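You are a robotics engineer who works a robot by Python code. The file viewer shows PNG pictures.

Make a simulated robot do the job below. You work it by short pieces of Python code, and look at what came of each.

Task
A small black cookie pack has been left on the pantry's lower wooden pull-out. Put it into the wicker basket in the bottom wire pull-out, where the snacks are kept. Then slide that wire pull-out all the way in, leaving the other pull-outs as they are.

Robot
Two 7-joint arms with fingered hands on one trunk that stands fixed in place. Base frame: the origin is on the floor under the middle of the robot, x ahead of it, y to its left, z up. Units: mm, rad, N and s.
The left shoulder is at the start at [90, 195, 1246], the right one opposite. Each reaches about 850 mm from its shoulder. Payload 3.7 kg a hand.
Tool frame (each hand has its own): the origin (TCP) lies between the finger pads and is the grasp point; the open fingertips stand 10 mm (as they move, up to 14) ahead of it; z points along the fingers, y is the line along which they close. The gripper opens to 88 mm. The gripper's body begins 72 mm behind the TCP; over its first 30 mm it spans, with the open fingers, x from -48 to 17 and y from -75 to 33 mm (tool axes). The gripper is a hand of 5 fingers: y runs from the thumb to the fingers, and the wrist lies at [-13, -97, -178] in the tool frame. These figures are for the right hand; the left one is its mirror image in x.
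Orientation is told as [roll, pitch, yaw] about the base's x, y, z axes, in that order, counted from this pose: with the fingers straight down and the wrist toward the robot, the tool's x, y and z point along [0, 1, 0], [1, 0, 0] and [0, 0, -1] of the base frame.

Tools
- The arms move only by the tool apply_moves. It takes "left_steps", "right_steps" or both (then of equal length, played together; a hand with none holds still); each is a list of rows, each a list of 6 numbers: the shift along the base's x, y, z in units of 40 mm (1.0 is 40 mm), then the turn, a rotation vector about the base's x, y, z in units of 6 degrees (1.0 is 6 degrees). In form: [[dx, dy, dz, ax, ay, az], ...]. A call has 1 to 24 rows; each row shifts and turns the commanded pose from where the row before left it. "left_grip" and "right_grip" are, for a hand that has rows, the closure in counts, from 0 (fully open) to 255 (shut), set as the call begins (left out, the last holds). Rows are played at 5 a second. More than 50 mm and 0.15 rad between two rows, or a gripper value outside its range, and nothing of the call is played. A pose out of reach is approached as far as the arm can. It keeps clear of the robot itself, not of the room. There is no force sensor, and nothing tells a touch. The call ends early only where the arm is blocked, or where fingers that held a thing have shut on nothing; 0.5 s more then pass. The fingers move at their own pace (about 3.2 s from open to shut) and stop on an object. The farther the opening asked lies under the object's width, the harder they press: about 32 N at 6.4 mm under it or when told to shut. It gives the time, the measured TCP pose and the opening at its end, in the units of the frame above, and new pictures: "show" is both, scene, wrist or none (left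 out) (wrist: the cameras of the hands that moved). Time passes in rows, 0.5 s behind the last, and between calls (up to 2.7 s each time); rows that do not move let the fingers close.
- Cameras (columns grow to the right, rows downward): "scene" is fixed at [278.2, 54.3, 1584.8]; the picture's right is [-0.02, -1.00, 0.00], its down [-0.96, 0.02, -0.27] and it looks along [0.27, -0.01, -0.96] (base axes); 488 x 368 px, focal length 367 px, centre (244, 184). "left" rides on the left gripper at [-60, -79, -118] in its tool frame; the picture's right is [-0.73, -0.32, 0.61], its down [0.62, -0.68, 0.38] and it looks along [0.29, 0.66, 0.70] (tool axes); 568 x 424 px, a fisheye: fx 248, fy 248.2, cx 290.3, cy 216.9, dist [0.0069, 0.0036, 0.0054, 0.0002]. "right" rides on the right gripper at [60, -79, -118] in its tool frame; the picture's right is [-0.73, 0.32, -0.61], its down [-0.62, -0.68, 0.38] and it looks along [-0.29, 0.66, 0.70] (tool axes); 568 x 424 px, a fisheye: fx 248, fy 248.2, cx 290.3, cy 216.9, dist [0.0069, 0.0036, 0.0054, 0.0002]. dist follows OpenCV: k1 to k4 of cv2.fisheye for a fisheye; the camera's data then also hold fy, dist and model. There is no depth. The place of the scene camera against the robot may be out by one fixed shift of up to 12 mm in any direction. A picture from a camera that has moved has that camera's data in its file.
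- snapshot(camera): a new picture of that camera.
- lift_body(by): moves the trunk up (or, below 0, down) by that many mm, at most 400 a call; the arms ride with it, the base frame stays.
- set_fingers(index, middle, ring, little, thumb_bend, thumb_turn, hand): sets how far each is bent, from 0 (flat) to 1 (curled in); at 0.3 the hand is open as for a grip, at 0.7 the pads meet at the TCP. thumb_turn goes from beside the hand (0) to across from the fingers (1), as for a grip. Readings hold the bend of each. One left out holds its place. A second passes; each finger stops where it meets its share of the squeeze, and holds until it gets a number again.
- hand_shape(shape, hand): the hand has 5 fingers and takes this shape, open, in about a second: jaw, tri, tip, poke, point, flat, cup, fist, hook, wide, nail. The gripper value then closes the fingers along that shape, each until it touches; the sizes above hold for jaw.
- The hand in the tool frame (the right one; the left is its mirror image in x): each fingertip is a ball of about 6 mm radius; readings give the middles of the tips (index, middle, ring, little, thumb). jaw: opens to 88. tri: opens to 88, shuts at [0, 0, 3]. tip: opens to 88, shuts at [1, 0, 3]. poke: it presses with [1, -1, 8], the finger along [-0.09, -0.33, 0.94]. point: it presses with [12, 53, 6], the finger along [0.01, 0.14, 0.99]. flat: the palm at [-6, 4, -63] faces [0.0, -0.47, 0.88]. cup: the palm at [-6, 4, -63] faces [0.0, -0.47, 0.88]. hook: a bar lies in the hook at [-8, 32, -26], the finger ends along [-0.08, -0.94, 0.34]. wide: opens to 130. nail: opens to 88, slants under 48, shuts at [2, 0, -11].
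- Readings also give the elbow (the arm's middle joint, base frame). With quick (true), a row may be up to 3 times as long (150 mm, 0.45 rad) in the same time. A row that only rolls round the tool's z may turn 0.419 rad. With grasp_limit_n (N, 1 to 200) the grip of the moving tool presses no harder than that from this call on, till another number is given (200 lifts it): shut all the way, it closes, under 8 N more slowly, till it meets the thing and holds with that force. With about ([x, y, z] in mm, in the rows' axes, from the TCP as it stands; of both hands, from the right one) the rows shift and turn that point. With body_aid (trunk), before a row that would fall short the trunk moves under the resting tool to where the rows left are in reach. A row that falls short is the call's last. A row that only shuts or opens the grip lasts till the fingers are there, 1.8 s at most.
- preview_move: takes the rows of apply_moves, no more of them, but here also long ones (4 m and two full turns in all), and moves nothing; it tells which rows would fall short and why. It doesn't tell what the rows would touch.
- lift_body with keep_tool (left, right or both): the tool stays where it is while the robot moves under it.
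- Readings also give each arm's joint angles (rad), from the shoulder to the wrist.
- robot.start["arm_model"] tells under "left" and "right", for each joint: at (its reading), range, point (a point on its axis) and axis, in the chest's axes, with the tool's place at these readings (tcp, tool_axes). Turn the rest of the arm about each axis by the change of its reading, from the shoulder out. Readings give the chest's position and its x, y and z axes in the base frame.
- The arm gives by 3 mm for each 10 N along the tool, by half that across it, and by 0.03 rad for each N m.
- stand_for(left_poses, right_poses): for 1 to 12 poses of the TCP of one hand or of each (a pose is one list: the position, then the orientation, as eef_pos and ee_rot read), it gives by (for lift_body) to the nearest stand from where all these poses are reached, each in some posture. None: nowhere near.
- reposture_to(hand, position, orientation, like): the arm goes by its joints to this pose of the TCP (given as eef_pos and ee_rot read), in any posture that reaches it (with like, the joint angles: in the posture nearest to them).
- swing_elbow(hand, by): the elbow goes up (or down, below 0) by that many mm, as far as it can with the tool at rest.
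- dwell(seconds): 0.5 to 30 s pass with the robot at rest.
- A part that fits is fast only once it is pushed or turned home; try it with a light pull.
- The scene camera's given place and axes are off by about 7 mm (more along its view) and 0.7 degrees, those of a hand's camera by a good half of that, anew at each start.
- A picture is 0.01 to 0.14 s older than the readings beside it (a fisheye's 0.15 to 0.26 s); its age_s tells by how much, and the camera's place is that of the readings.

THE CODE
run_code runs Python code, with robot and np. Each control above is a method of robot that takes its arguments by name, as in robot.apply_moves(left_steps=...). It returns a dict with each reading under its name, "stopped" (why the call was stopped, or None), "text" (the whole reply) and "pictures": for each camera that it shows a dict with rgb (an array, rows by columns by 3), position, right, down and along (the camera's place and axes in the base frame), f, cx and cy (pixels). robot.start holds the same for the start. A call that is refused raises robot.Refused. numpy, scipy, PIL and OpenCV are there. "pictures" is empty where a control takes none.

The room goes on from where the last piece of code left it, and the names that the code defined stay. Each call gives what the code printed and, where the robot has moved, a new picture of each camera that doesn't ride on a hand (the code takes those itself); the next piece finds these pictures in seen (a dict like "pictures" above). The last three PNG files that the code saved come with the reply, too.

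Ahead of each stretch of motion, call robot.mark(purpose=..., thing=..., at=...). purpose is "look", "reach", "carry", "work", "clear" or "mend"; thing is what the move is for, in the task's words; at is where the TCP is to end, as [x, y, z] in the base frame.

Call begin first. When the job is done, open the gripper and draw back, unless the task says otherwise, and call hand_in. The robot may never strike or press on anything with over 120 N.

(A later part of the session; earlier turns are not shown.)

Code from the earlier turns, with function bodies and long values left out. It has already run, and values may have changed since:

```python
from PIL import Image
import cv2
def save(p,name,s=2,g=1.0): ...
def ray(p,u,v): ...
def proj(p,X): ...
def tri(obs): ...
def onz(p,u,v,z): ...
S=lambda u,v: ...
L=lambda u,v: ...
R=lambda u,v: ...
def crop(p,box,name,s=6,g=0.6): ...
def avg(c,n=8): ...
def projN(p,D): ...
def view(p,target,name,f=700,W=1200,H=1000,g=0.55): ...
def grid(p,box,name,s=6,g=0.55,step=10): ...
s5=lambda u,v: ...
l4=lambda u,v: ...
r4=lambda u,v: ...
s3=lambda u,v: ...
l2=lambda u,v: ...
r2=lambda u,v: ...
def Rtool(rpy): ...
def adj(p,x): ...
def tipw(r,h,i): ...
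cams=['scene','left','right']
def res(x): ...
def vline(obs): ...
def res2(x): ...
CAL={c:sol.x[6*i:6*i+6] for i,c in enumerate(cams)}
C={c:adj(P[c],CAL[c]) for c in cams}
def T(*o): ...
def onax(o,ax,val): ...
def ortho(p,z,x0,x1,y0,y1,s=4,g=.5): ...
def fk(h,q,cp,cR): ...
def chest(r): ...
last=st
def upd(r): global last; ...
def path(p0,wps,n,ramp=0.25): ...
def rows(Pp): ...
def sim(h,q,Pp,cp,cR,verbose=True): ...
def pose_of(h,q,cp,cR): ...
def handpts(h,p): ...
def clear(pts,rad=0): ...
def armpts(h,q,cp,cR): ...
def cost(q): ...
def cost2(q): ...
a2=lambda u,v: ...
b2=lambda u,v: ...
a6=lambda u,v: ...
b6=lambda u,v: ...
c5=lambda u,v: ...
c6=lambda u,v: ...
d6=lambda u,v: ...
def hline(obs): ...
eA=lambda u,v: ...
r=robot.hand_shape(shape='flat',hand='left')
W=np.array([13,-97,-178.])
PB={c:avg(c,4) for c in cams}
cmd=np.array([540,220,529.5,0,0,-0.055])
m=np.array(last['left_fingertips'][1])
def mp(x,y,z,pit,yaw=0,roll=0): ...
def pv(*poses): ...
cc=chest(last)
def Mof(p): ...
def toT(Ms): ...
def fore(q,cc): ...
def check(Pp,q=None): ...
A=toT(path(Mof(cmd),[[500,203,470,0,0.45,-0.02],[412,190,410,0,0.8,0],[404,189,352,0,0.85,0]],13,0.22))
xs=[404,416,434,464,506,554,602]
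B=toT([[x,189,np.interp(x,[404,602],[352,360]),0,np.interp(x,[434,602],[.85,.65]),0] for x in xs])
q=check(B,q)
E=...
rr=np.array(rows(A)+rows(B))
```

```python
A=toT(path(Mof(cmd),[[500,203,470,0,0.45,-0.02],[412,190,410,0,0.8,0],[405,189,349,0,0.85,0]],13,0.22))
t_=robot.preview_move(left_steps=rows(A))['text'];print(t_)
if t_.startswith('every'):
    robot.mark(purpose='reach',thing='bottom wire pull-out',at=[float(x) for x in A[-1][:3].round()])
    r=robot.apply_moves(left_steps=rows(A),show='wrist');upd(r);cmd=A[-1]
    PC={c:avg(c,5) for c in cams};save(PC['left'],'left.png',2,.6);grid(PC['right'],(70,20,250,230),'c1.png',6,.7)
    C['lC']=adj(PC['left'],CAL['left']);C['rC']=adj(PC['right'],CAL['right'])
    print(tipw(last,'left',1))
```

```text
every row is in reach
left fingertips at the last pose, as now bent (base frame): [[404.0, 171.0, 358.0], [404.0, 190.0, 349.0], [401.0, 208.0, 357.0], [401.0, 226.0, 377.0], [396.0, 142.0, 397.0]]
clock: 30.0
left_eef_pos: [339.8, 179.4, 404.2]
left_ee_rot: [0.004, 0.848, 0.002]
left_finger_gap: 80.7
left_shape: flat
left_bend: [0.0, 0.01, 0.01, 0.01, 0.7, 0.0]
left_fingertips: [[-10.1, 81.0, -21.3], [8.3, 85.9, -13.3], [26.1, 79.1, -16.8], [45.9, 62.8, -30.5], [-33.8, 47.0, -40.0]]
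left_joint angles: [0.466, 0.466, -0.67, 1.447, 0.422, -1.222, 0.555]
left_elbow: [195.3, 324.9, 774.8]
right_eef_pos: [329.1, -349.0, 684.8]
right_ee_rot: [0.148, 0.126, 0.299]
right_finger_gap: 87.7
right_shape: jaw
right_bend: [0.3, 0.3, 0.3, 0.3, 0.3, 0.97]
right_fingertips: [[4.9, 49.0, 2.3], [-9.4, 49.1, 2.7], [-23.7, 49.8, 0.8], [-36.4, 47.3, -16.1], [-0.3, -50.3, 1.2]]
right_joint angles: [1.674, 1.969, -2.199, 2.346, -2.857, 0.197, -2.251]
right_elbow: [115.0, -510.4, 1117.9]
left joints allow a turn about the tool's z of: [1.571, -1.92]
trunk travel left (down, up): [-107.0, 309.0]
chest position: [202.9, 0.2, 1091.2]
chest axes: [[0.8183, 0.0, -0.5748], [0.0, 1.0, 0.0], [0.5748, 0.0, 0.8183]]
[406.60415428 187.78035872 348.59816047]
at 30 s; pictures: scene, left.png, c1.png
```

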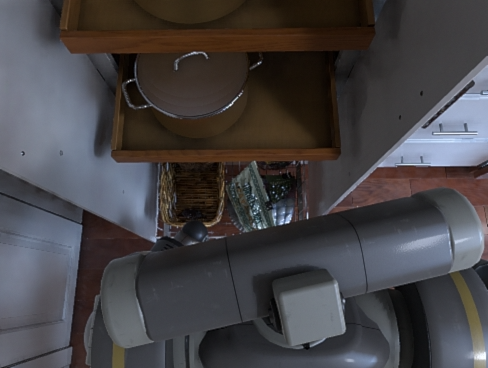

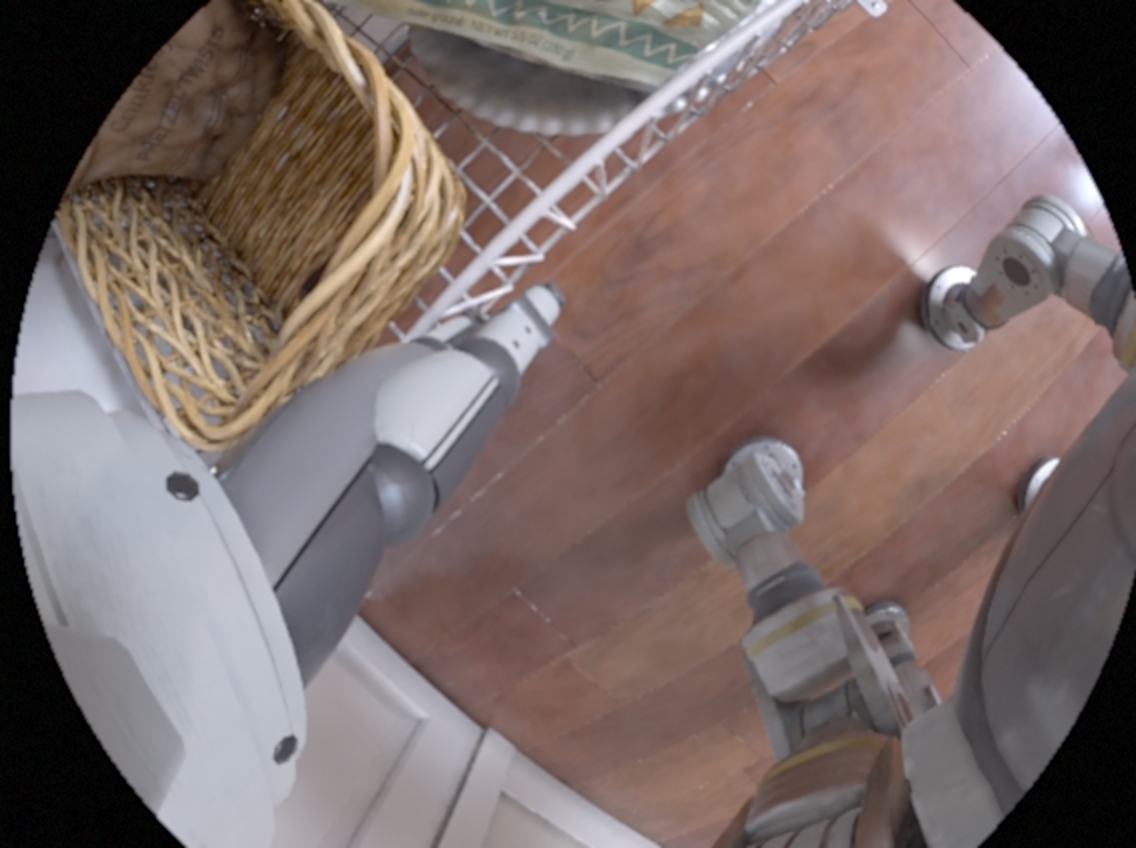

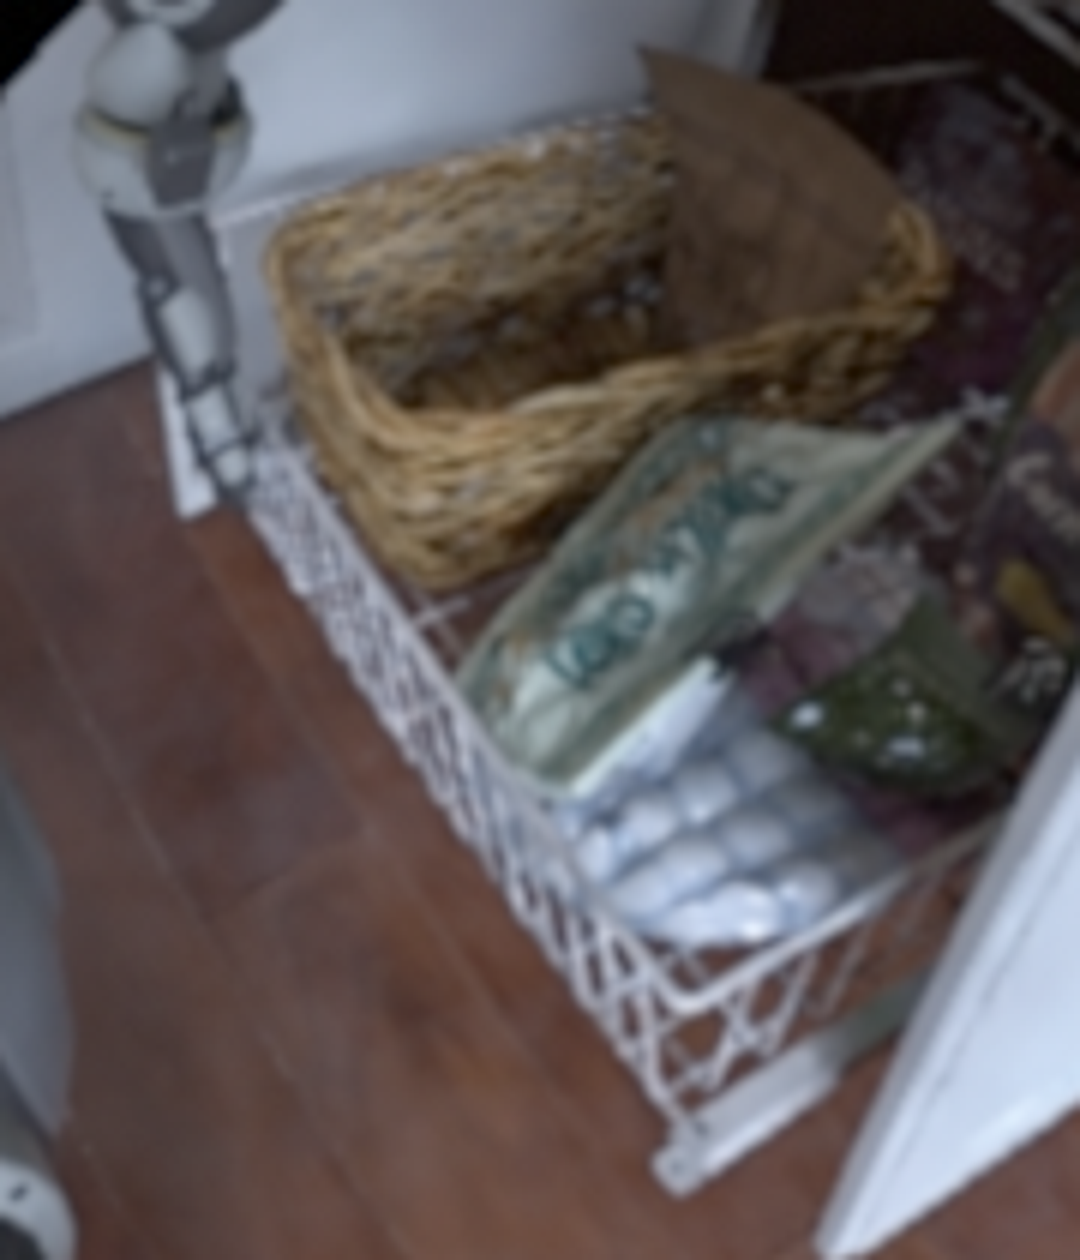

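```python
xs=[405,417,435,465,510,561,612]
B=toT([[x,189,np.interp(x,[405,612],[349,355]),0,np.interp(x,[435,612],[.85,.68]),0] for x in xs])
rr=np.array(rows(B));print(np.linalg.norm(rr[:,:3],axis=1)*40)
t_=robot.preview_move(left_steps=rows(B))['text'];print(t_)
if t_.startswith('every'):
    robot.mark(purpose='work',thing='bottom wire pull-out',at=[float(x) for x in B[-1][:3].round()])
    r=robot.apply_moves(left_steps=rows(B),show='wrist');upd(r);cmd=B[-1]
    PD={c:avg(c,5) for c in cams};save(PD['left'],'left.png',2,.6);grid(PD['right'],(90,0,300,210),'c1.png',6,.6)
    C['lD']=adj(PD['left'],CAL['left']);C['rD']=adj(PD['right'],CAL['right']);C['sD']=adj(PD['scene'],CAL['scene'])
    for i in range(5): print(tipw(last,'left',i).round(1))
    Image.fromarray(np.vstack([ortho(C[c],373,590,700,-170,370,s=3,g=.6) for c in ['sD','lD','rD']]+[ortho(C[c],373,410,450,-170,370,s=3,g=.6) for c in ['lC','rC']])).save('c2.png')
```

```text
[12.0050399  18.00755985 28.43593483 42.76196393 48.62505697 48.80211964]
every row is in reach
left fingertips at the last pose, as now bent (base frame): [[613.0, 171.0, 365.0], [613.0, 190.0, 355.0], [609.0, 208.0, 363.0], [606.0, 227.0, 384.0], [599.0, 147.0, 401.0]]
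clock: 31.8
left_eef_pos: [536.2, 181.8, 399.8]
left_ee_rot: [-0.002, 0.683, -0.004]
left_finger_gap: 0.3
left_shape: flat
left_bend: [0.0, 0.01, 0.01, 0.01, 0.7, 0.0]
left_fingertips: [[-8.7, 82.8, -21.9], [8.3, 85.9, -13.3], [26.1, 79.1, -16.8], [45.9, 62.8, -30.5], [-33.8, 47.0, -40.0]]
left_joint angles: [0.887, 0.279, -0.63, 0.944, 0.459, -1.094, 0.339]
left_elbow: [327.5, 270.2, 775.8]
right_eef_pos: [329.1, -349.0, 684.6]
right_ee_rot: [0.148, 0.126, 0.299]
right_finger_gap: 87.7
right_shape: jaw
right_bend: [0.3, 0.3, 0.3, 0.3, 0.3, 0.97]
right_fingertips: [[4.9, 49.0, 2.3], [-9.4, 49.1, 2.7], [-23.7, 49.8, 0.8], [-36.4, 47.3, -16.1], [-0.3, -50.3, 1.2]]
right_joint angles: [1.674, 1.967, -2.201, 2.344, -2.857, 0.197, -2.25]
right_elbow: [115.0, -510.4, 1117.9]
left joints allow a turn about the tool's z of: [0.873, -1.047]
trunk travel left (down, up): [-107.0, 309.0]
chest position: [203.0, 0.2, 1091.3]
chest axes: [[0.8184, 0.0, -0.5747], [0.0001, 1.0, 0.0], [0.5747, 0.0, 0.8184]]
[614.2 172.8 364.5]
[611.2 189.8 355.9]
[608.2 207.6 362.9]
[604.3 227.5 383.8]
[597.8 147.8 401.2]
at 32 s; pictures: scene, left.png, c1.png, c2.png
```

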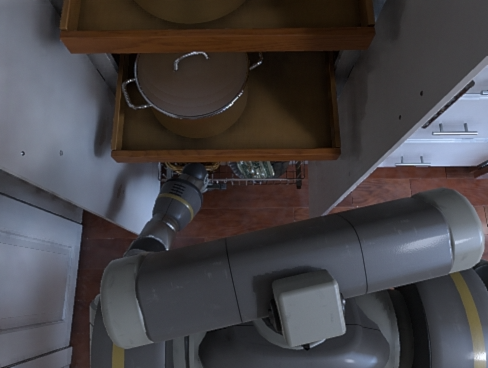

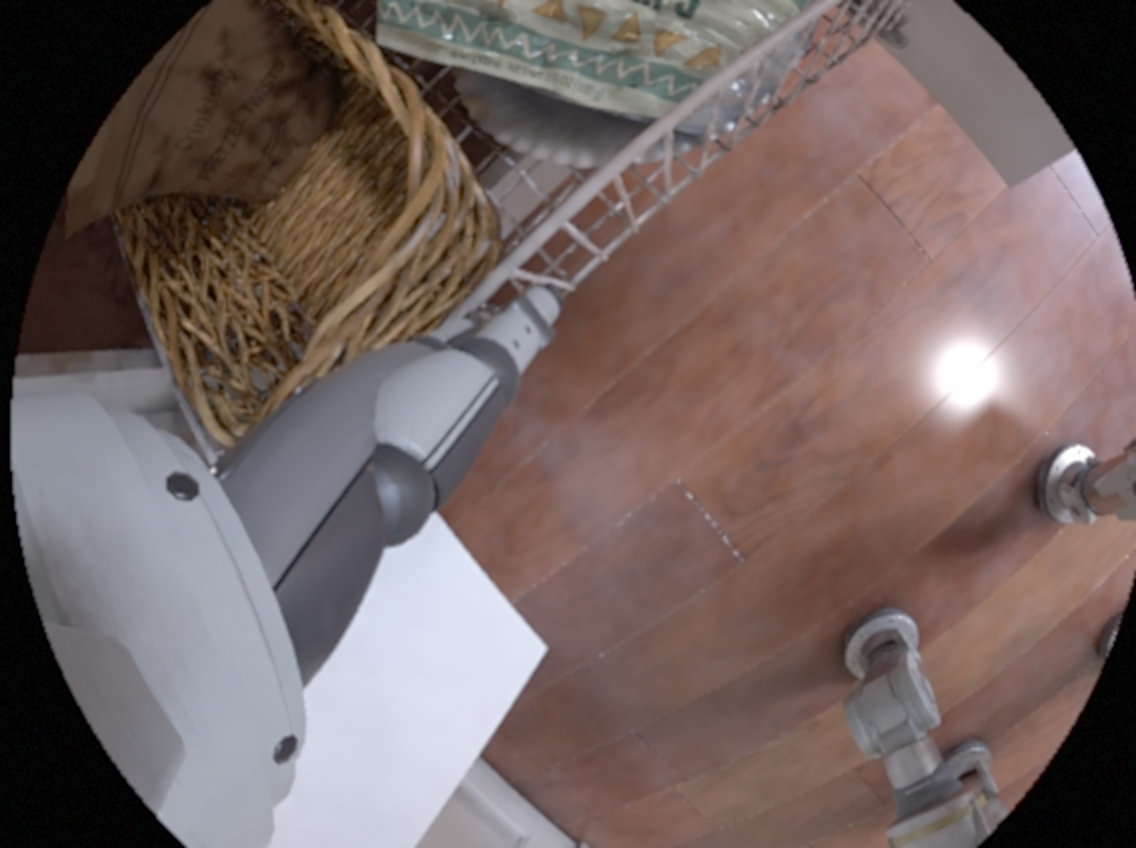

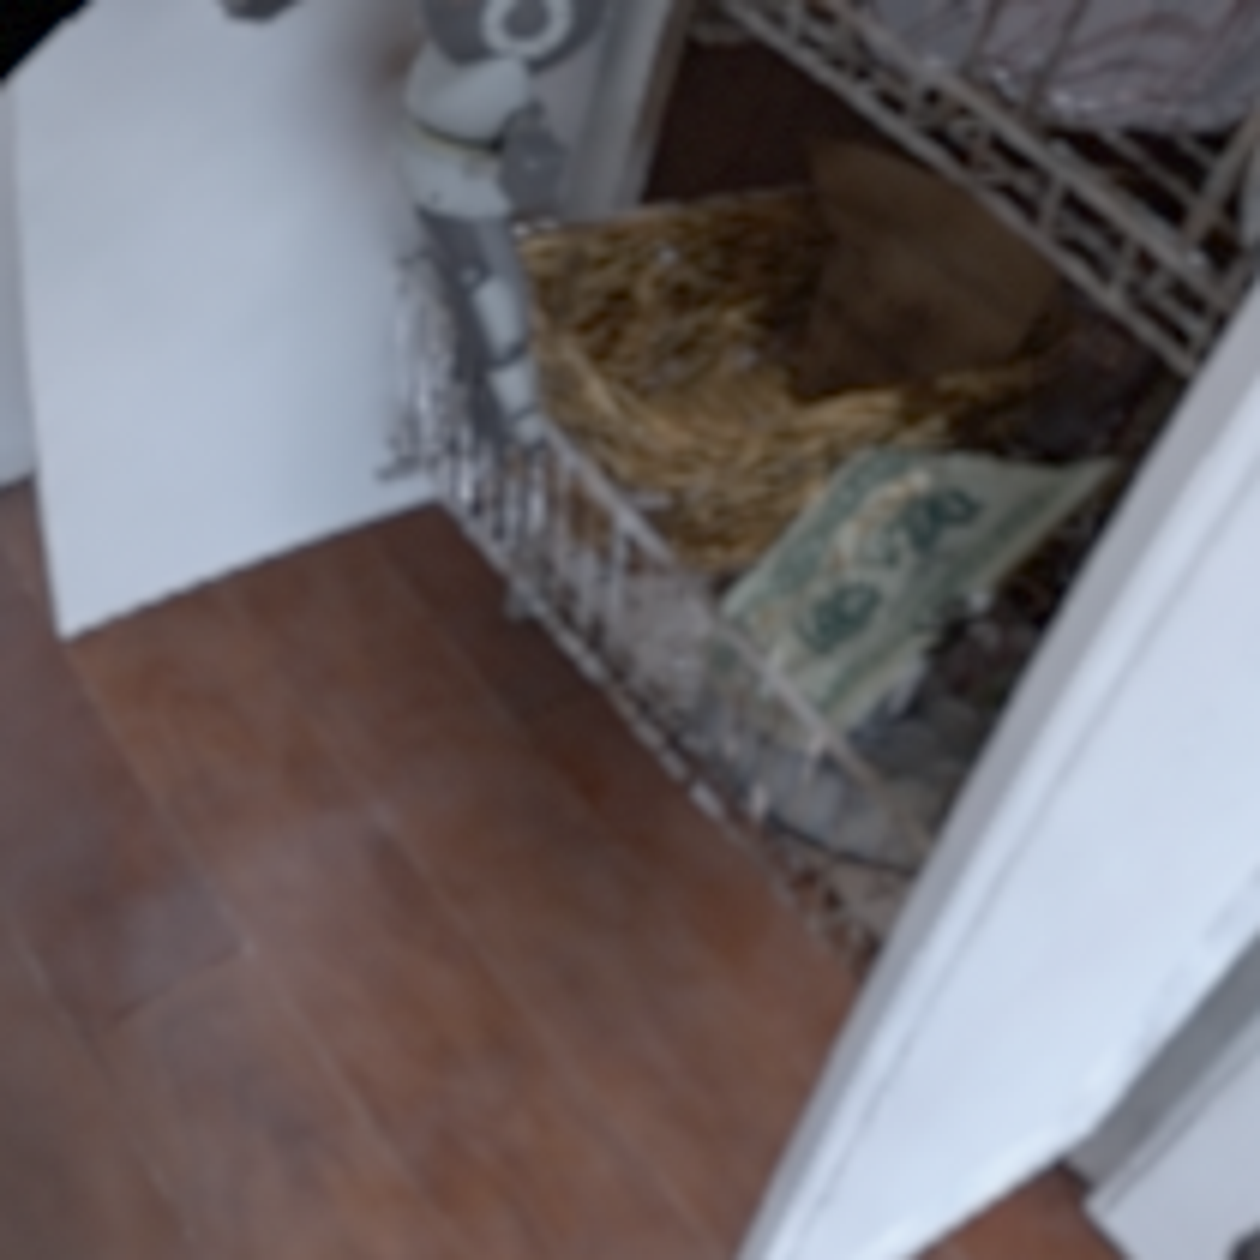

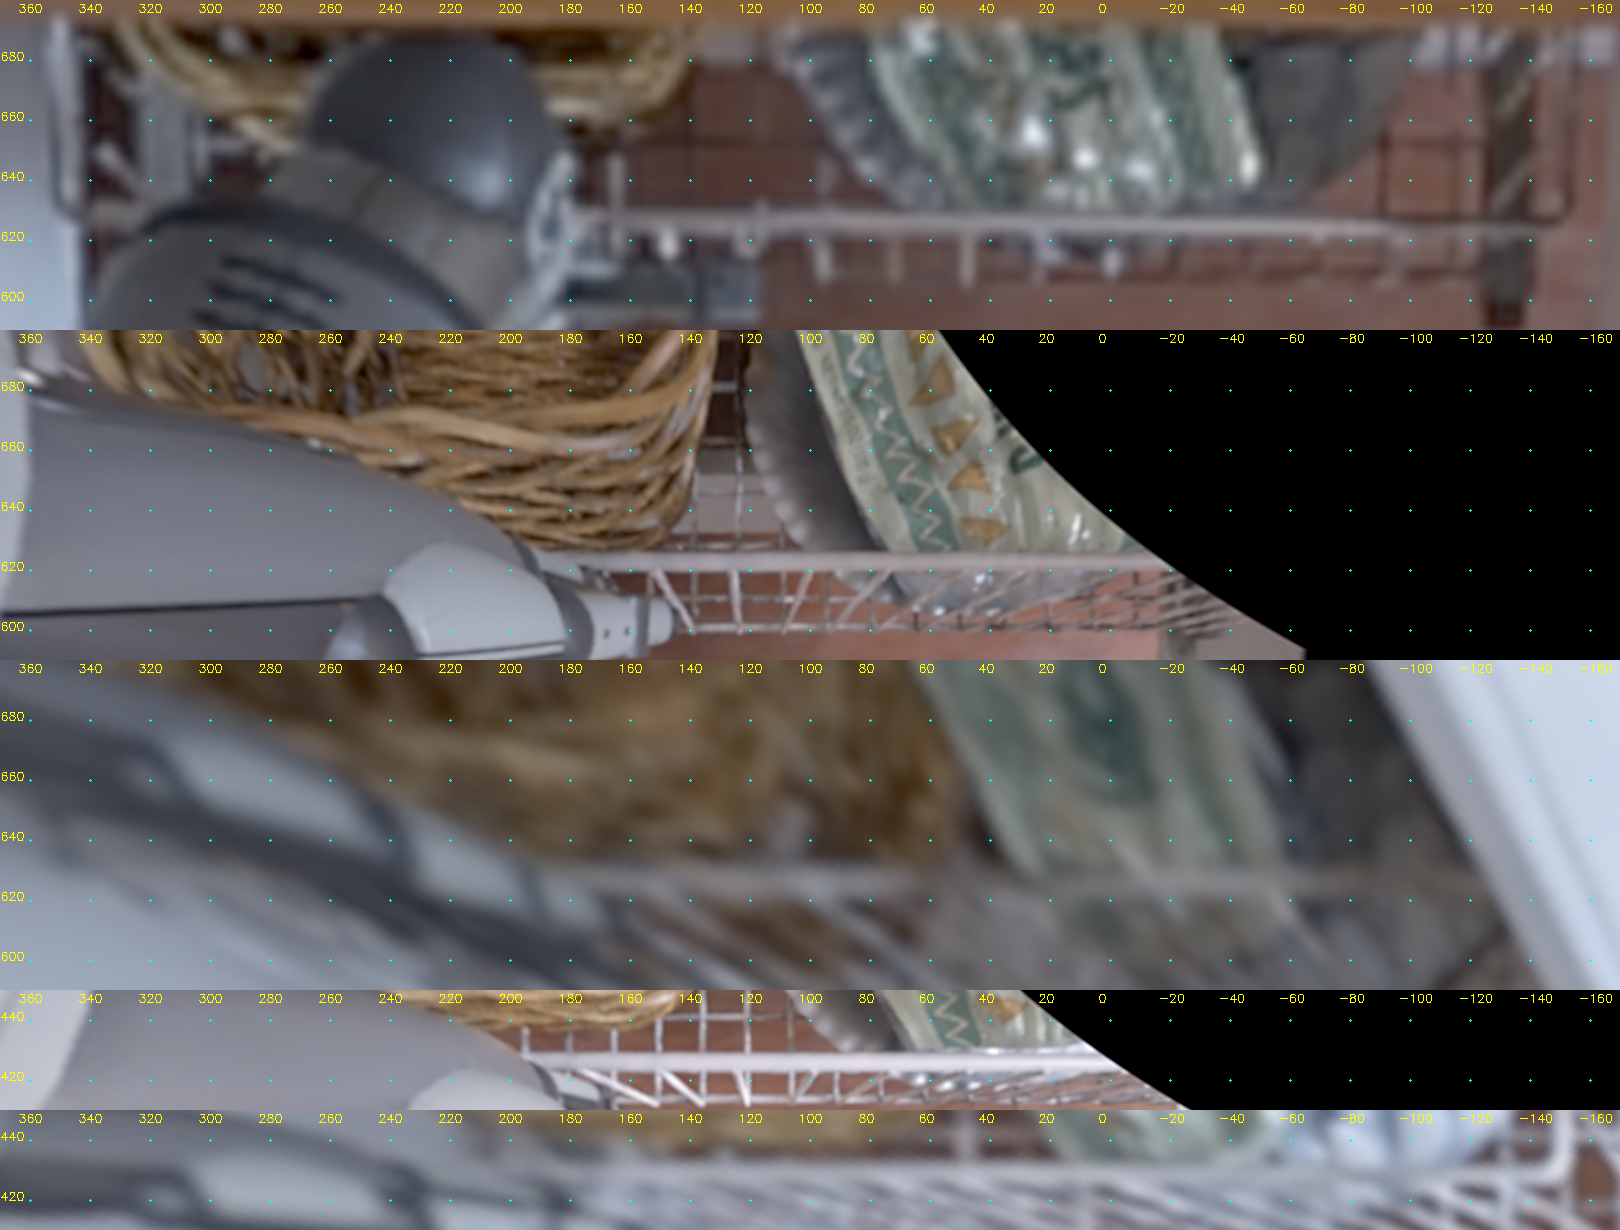

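```python
def orthox(p,x,z0,z1,y0,y1,s=3,g=.5):
    zs=np.arange(z1,z0,-1/s);ys=np.arange(y1,y0,-1/s)
    Y,Z=np.meshgrid(ys,zs);D=np.stack([np.full_like(Y,x),Y,Z],-1)-p['position']
    mu,mv=projN(p,D)
    im=cv2.remap(p['rgb'].astype(np.float32),mu.astype(np.float32),mv.astype(np.float32),cv2.INTER_CUBIC)
    im=np.ascontiguousarray((np.clip(im/255,0,1)**g*255).astype(np.uint8))
    for z in range(int(np.ceil(z0/20))*20,z1,20):
        cv2.putText(im,str(z),(0,int((z1-z)*s)),0,.4,(255,255,0))
        for y in range(int(np.ceil(y0/20))*20,y1,20): cv2.circle(im,(int((y1-y)*s),int((z1-z)*s)),1,(0,255,255),-1)
    for y in range(int(np.ceil(y0/40))*40,y1,40): cv2.putText(im,str(y),(int((y1-y)*s)-12,12),0,.4,(255,255,0))
    return im
Image.fromarray(np.vstack([orthox(C[c],780,510,585,-190,390,s=2.6) for c in ['l5','l6','lA','l8','r1','rA']])).save('c1.png')
view(C['lD'],[720,-80,250],'vl.png',800,1200,900,.5)
Image.fromarray(np.vstack([ortho(C[c],205,730,840,-200,390,s=2.6,g=.5) for c in ['right','l5','l6','lD','rD']])).save('c2.png')
```

```text
at 32 s; pictures: c1.png, vl.png, c2.png
```

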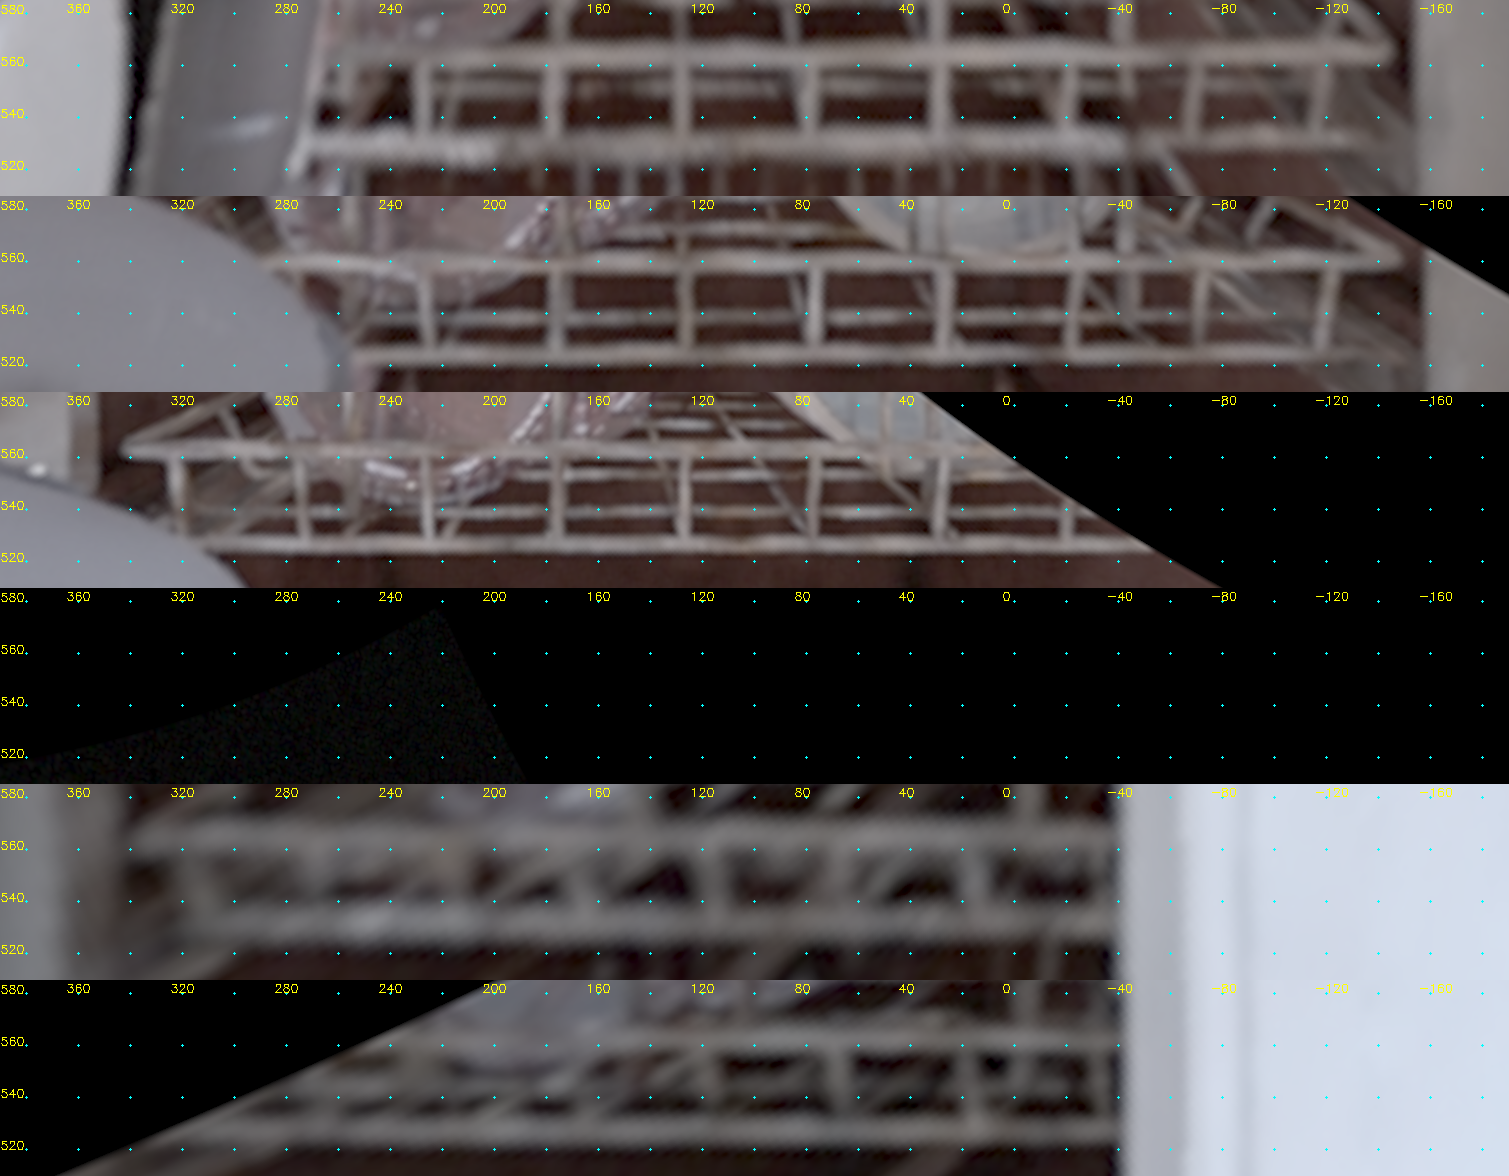

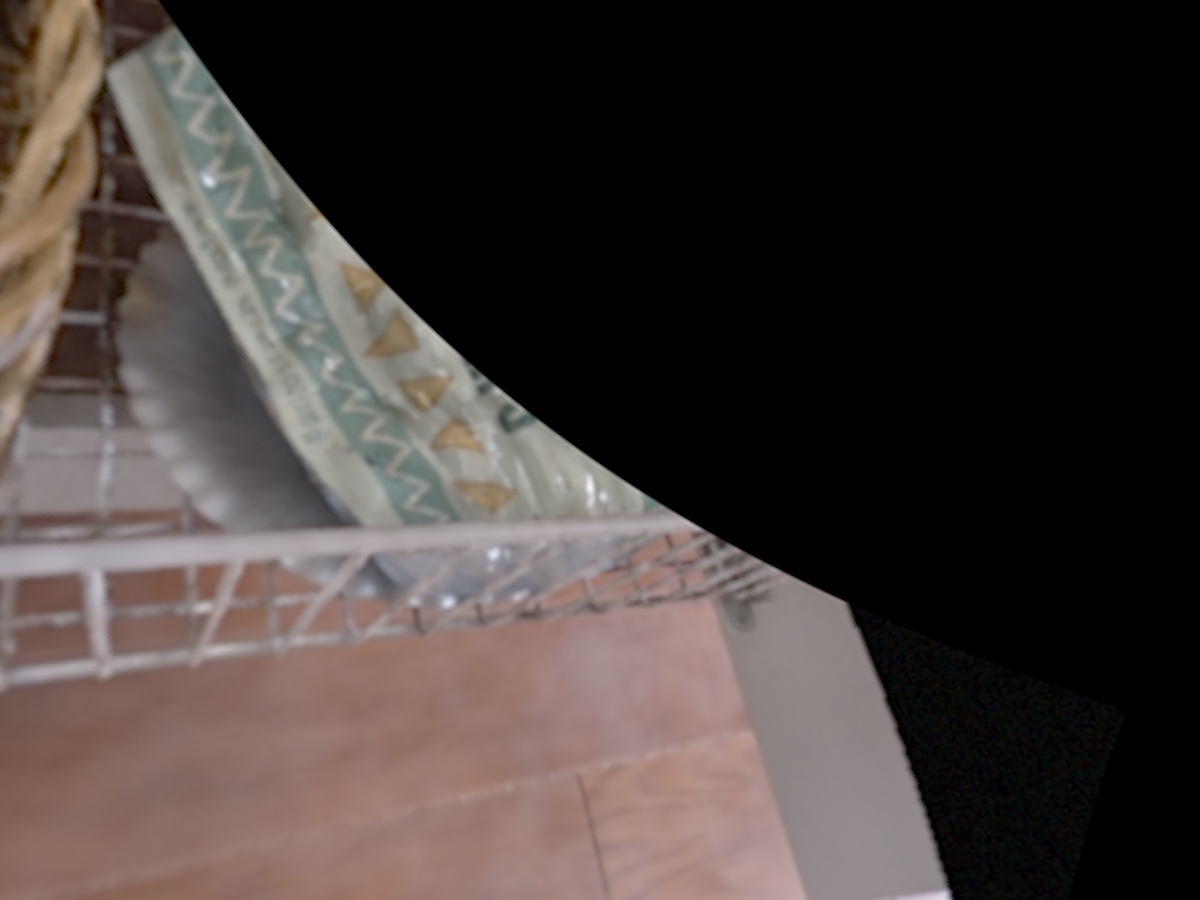

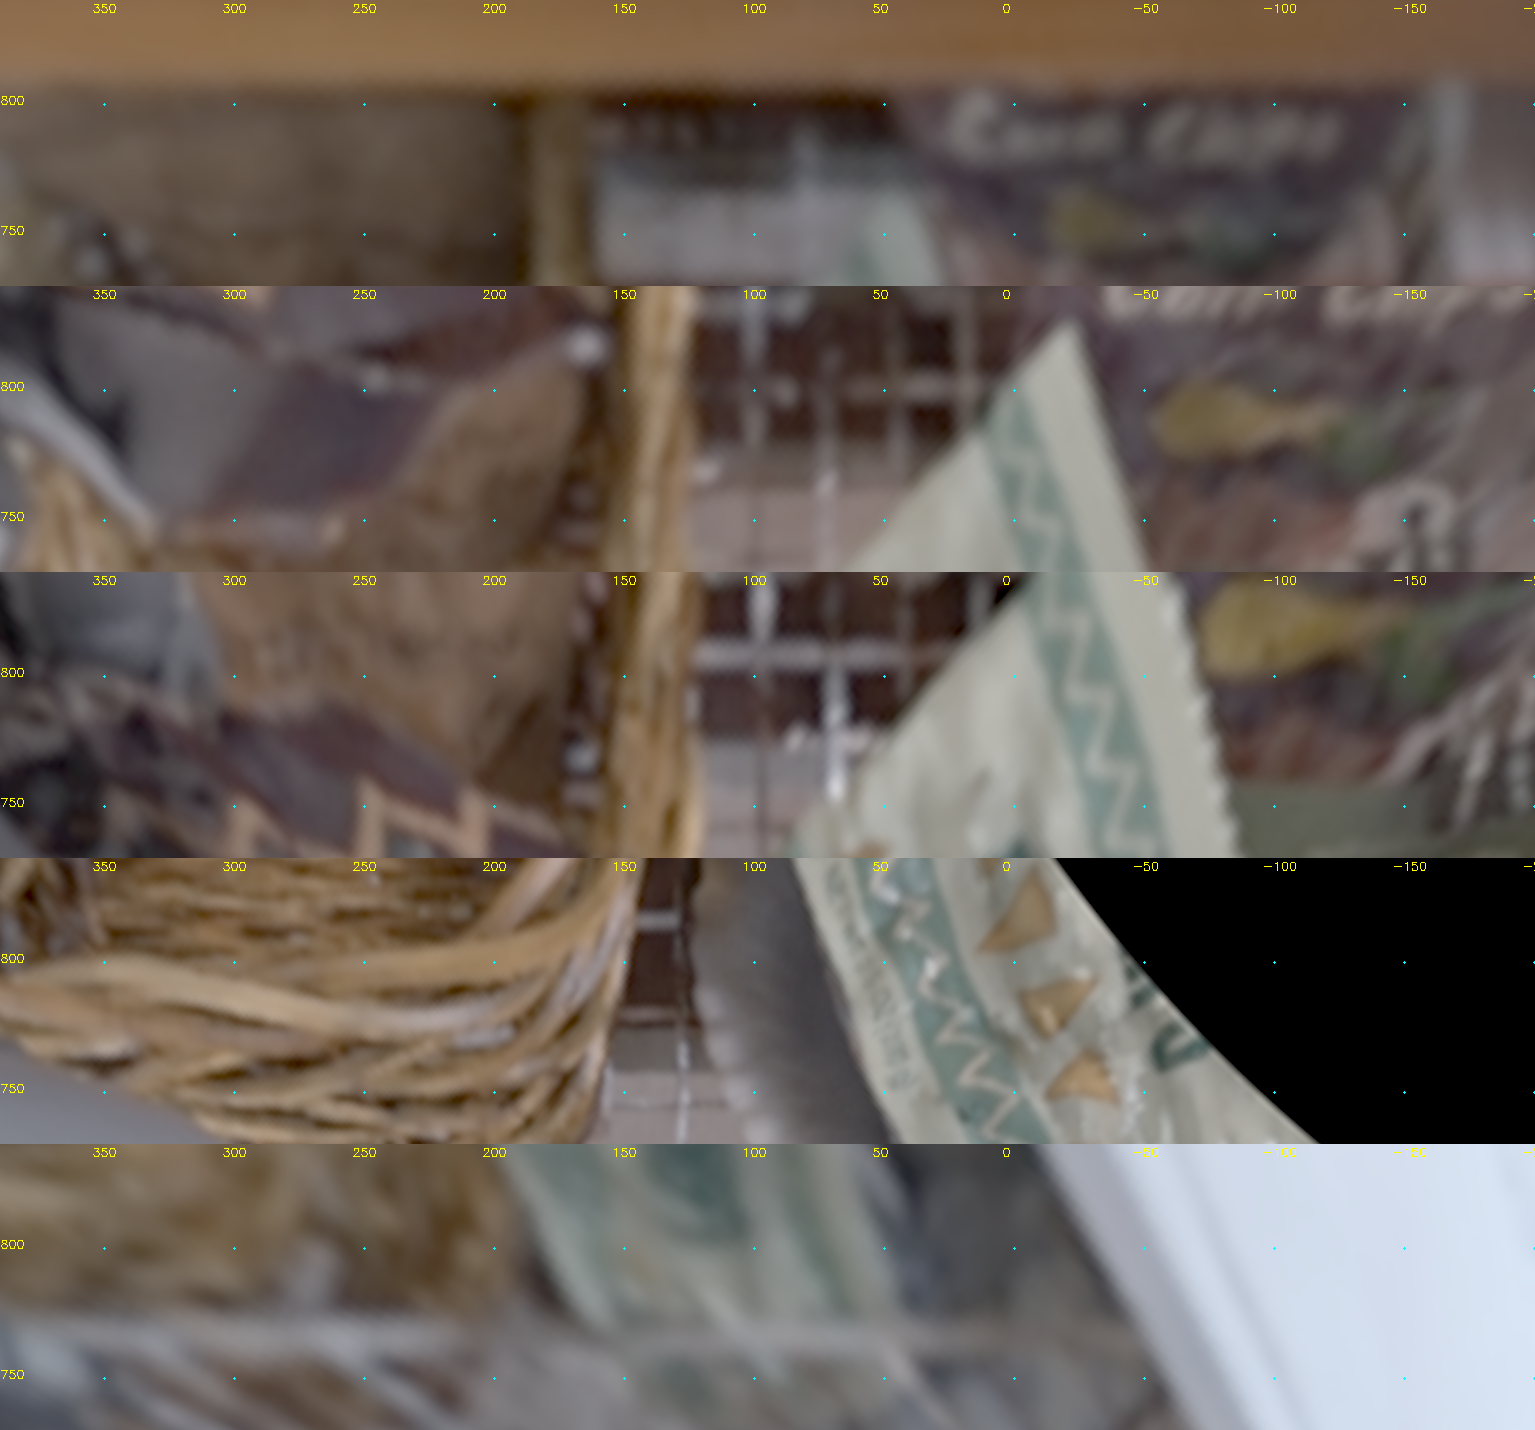

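```python
m=np.array([8.3,85.9,-13.3])
def wp(x,y,z,pit):
    rpy=[0,pit,0];return np.r_[np.array([x,y,z])-Rtool(rpy)@W,rpy]
S0=wp(516,193.7,573,0.425);S1=wp(516,193.7,573,-0.02)
print(Mof(cmd).round(2),Mof(S0).round(2),Mof(S1).round(2))
mid=toT([(Mof(cmd)+Mof(S0))/2])[0]
R_=rows(np.array([cmd,mid,S0,S0,S1]))
print(np.array(R_).round(2))
t_=robot.preview_move(left_steps=R_)['text'];print(t_)
print(robot.preview_move(left_steps=rows(np.array([cmd,wp(613,193.7,574,0.425),wp(613,193.7,573,-0.02)])))['text'])
check([wp(560,193.7,574,0.425),wp(590,193.7,574,0.425),wp(613,193.7,574,0.425),wp(613,193.7,573,0.2),wp(613,193.7,573,-0.02)])
if t_.startswith('every'):
    robot.mark(purpose='work',thing='bottom wire pull-out',at=[float(x) for x in S1[:3].round()])
    r=robot.apply_moves(left_steps=R_,quick=True,show='wrist');upd(r);cmd=S1
    PE={c:avg(c,5) for c in cams};save(PE['left'],'left.png',2,.55);grid(PE['right'],(90,0,300,210),'c1.png',6,.55)
    C['lE']=adj(PE['left'],CAL['left']);C['rE']=adj(PE['right'],CAL['right']);C['sE']=adj(PE['scene'],CAL['scene'])
    for i in range(5): print(tipw(last,'left',i).round(1))
    Image.fromarray(np.vstack([ortho(C[c],373,640,750,-170,370,s=3,g=.55) for c in ['sE','lE','rE']])).save('c2.png')
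```

```text
[613.03 188.9  355.32   0.     0.68   0.  ] [614.72 189.   347.54   0.     0.42   0.  ] [702.16 189.   411.99   0.    -0.02   0.  ]
[[-0.1   0.   -0.35  0.   -1.22  0.  ]
 [-0.07  0.   -0.36  0.   -1.22  0.  ]
 [ 0.    0.    0.    0.    0.    0.  ]
 [ 2.14  0.    0.65  0.   -4.25  0.  ]]
every row is in reach
left fingertips at the last pose, as now bent (base frame): [[698.0, 172.0, 421.0], [702.0, 190.0, 412.0], [694.0, 208.0, 416.0], [678.0, 227.0, 429.0], [662.0, 147.0, 438.0]]
every row is in reach
left fingertips at the last pose, as now bent (base frame): [[795.0, 172.0, 421.0], [799.0, 190.0, 412.0], [791.0, 208.0, 416.0], [775.0, 227.0, 429.0], [759.0, 147.0, 438.0]]
[658.72 189.   348.54   0.     0.42   0.  ] [ 0.89  0.24 -0.63  0.83  0.33 -0.76  0.39] 90 112
[688.72 189.   348.54   0.     0.42   0.  ] [ 1.    0.18 -0.63  0.63  0.38 -0.7   0.31] 66 117
[711.72 189.   348.54   0.     0.42   0.  ] [ 1.14  0.09 -0.62  0.33  0.46 -0.59  0.19] 39 130
[759.53 189.   375.25   0.     0.2    0.  ] [ 1.16  0.08 -0.64  0.29  0.38 -0.35  0.28] 36 132
[799.16 189.   411.99   0.    -0.02   0.  ] [ 1.15  0.07 -0.56  0.29 -0.04 -0.15  0.6 ] 37 135
clock: 33.2
left_eef_pos: [617.6, 182.5, 395.7]
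left_ee_rot: [-0.005, -0.019, -0.001]
left_finger_gap: 80.7
left_shape: flat
left_bend: [0.02, 0.0, 0.0, 0.01, 0.7, 0.04]
left_fingertips: [[-9.8, 79.6, -18.9], [9.1, 86.7, -13.2], [26.8, 80.8, -18.0], [45.9, 62.8, -30.5], [-33.4, 47.1, -39.8]]
left_joint angles: [0.728, 0.255, -0.517, 1.009, -0.162, -0.417, 0.717]
left_elbow: [283.8, 266.7, 760.3]
right_eef_pos: [329.1, -348.9, 684.6]
right_ee_rot: [0.148, 0.126, 0.299]
right_finger_gap: 87.7
right_shape: jaw
right_bend: [0.3, 0.3, 0.3, 0.3, 0.3, 0.97]
right_fingertips: [[4.9, 49.0, 2.3], [-9.4, 49.1, 2.7], [-23.7, 49.8, 0.8], [-36.4, 47.3, -16.1], [-0.3, -50.3, 1.2]]
right_joint angles: [1.674, 1.967, -2.201, 2.344, -2.857, 0.199, -2.25]
right_elbow: [115.7, -512.1, 1117.3]
left joints allow a turn about the tool's z of: [0.524, -1.571]
trunk travel left (down, up): [-107.0, 309.0]
chest position: [202.8, 0.4, 1091.5]
chest axes: [[0.8187, -0.0001, -0.5742], [0.0, 1.0, -0.0001], [0.5742, 0.0001, 0.8187]]
[696.8 172.7 416.2]
[704.  191.6 410.5]
[698.1 209.3 415.1]
[679.9 228.5 427.2]
[663.9 149.3 436.6]
at 33 s; pictures: scene, left.png, c1.png, c2.png
```

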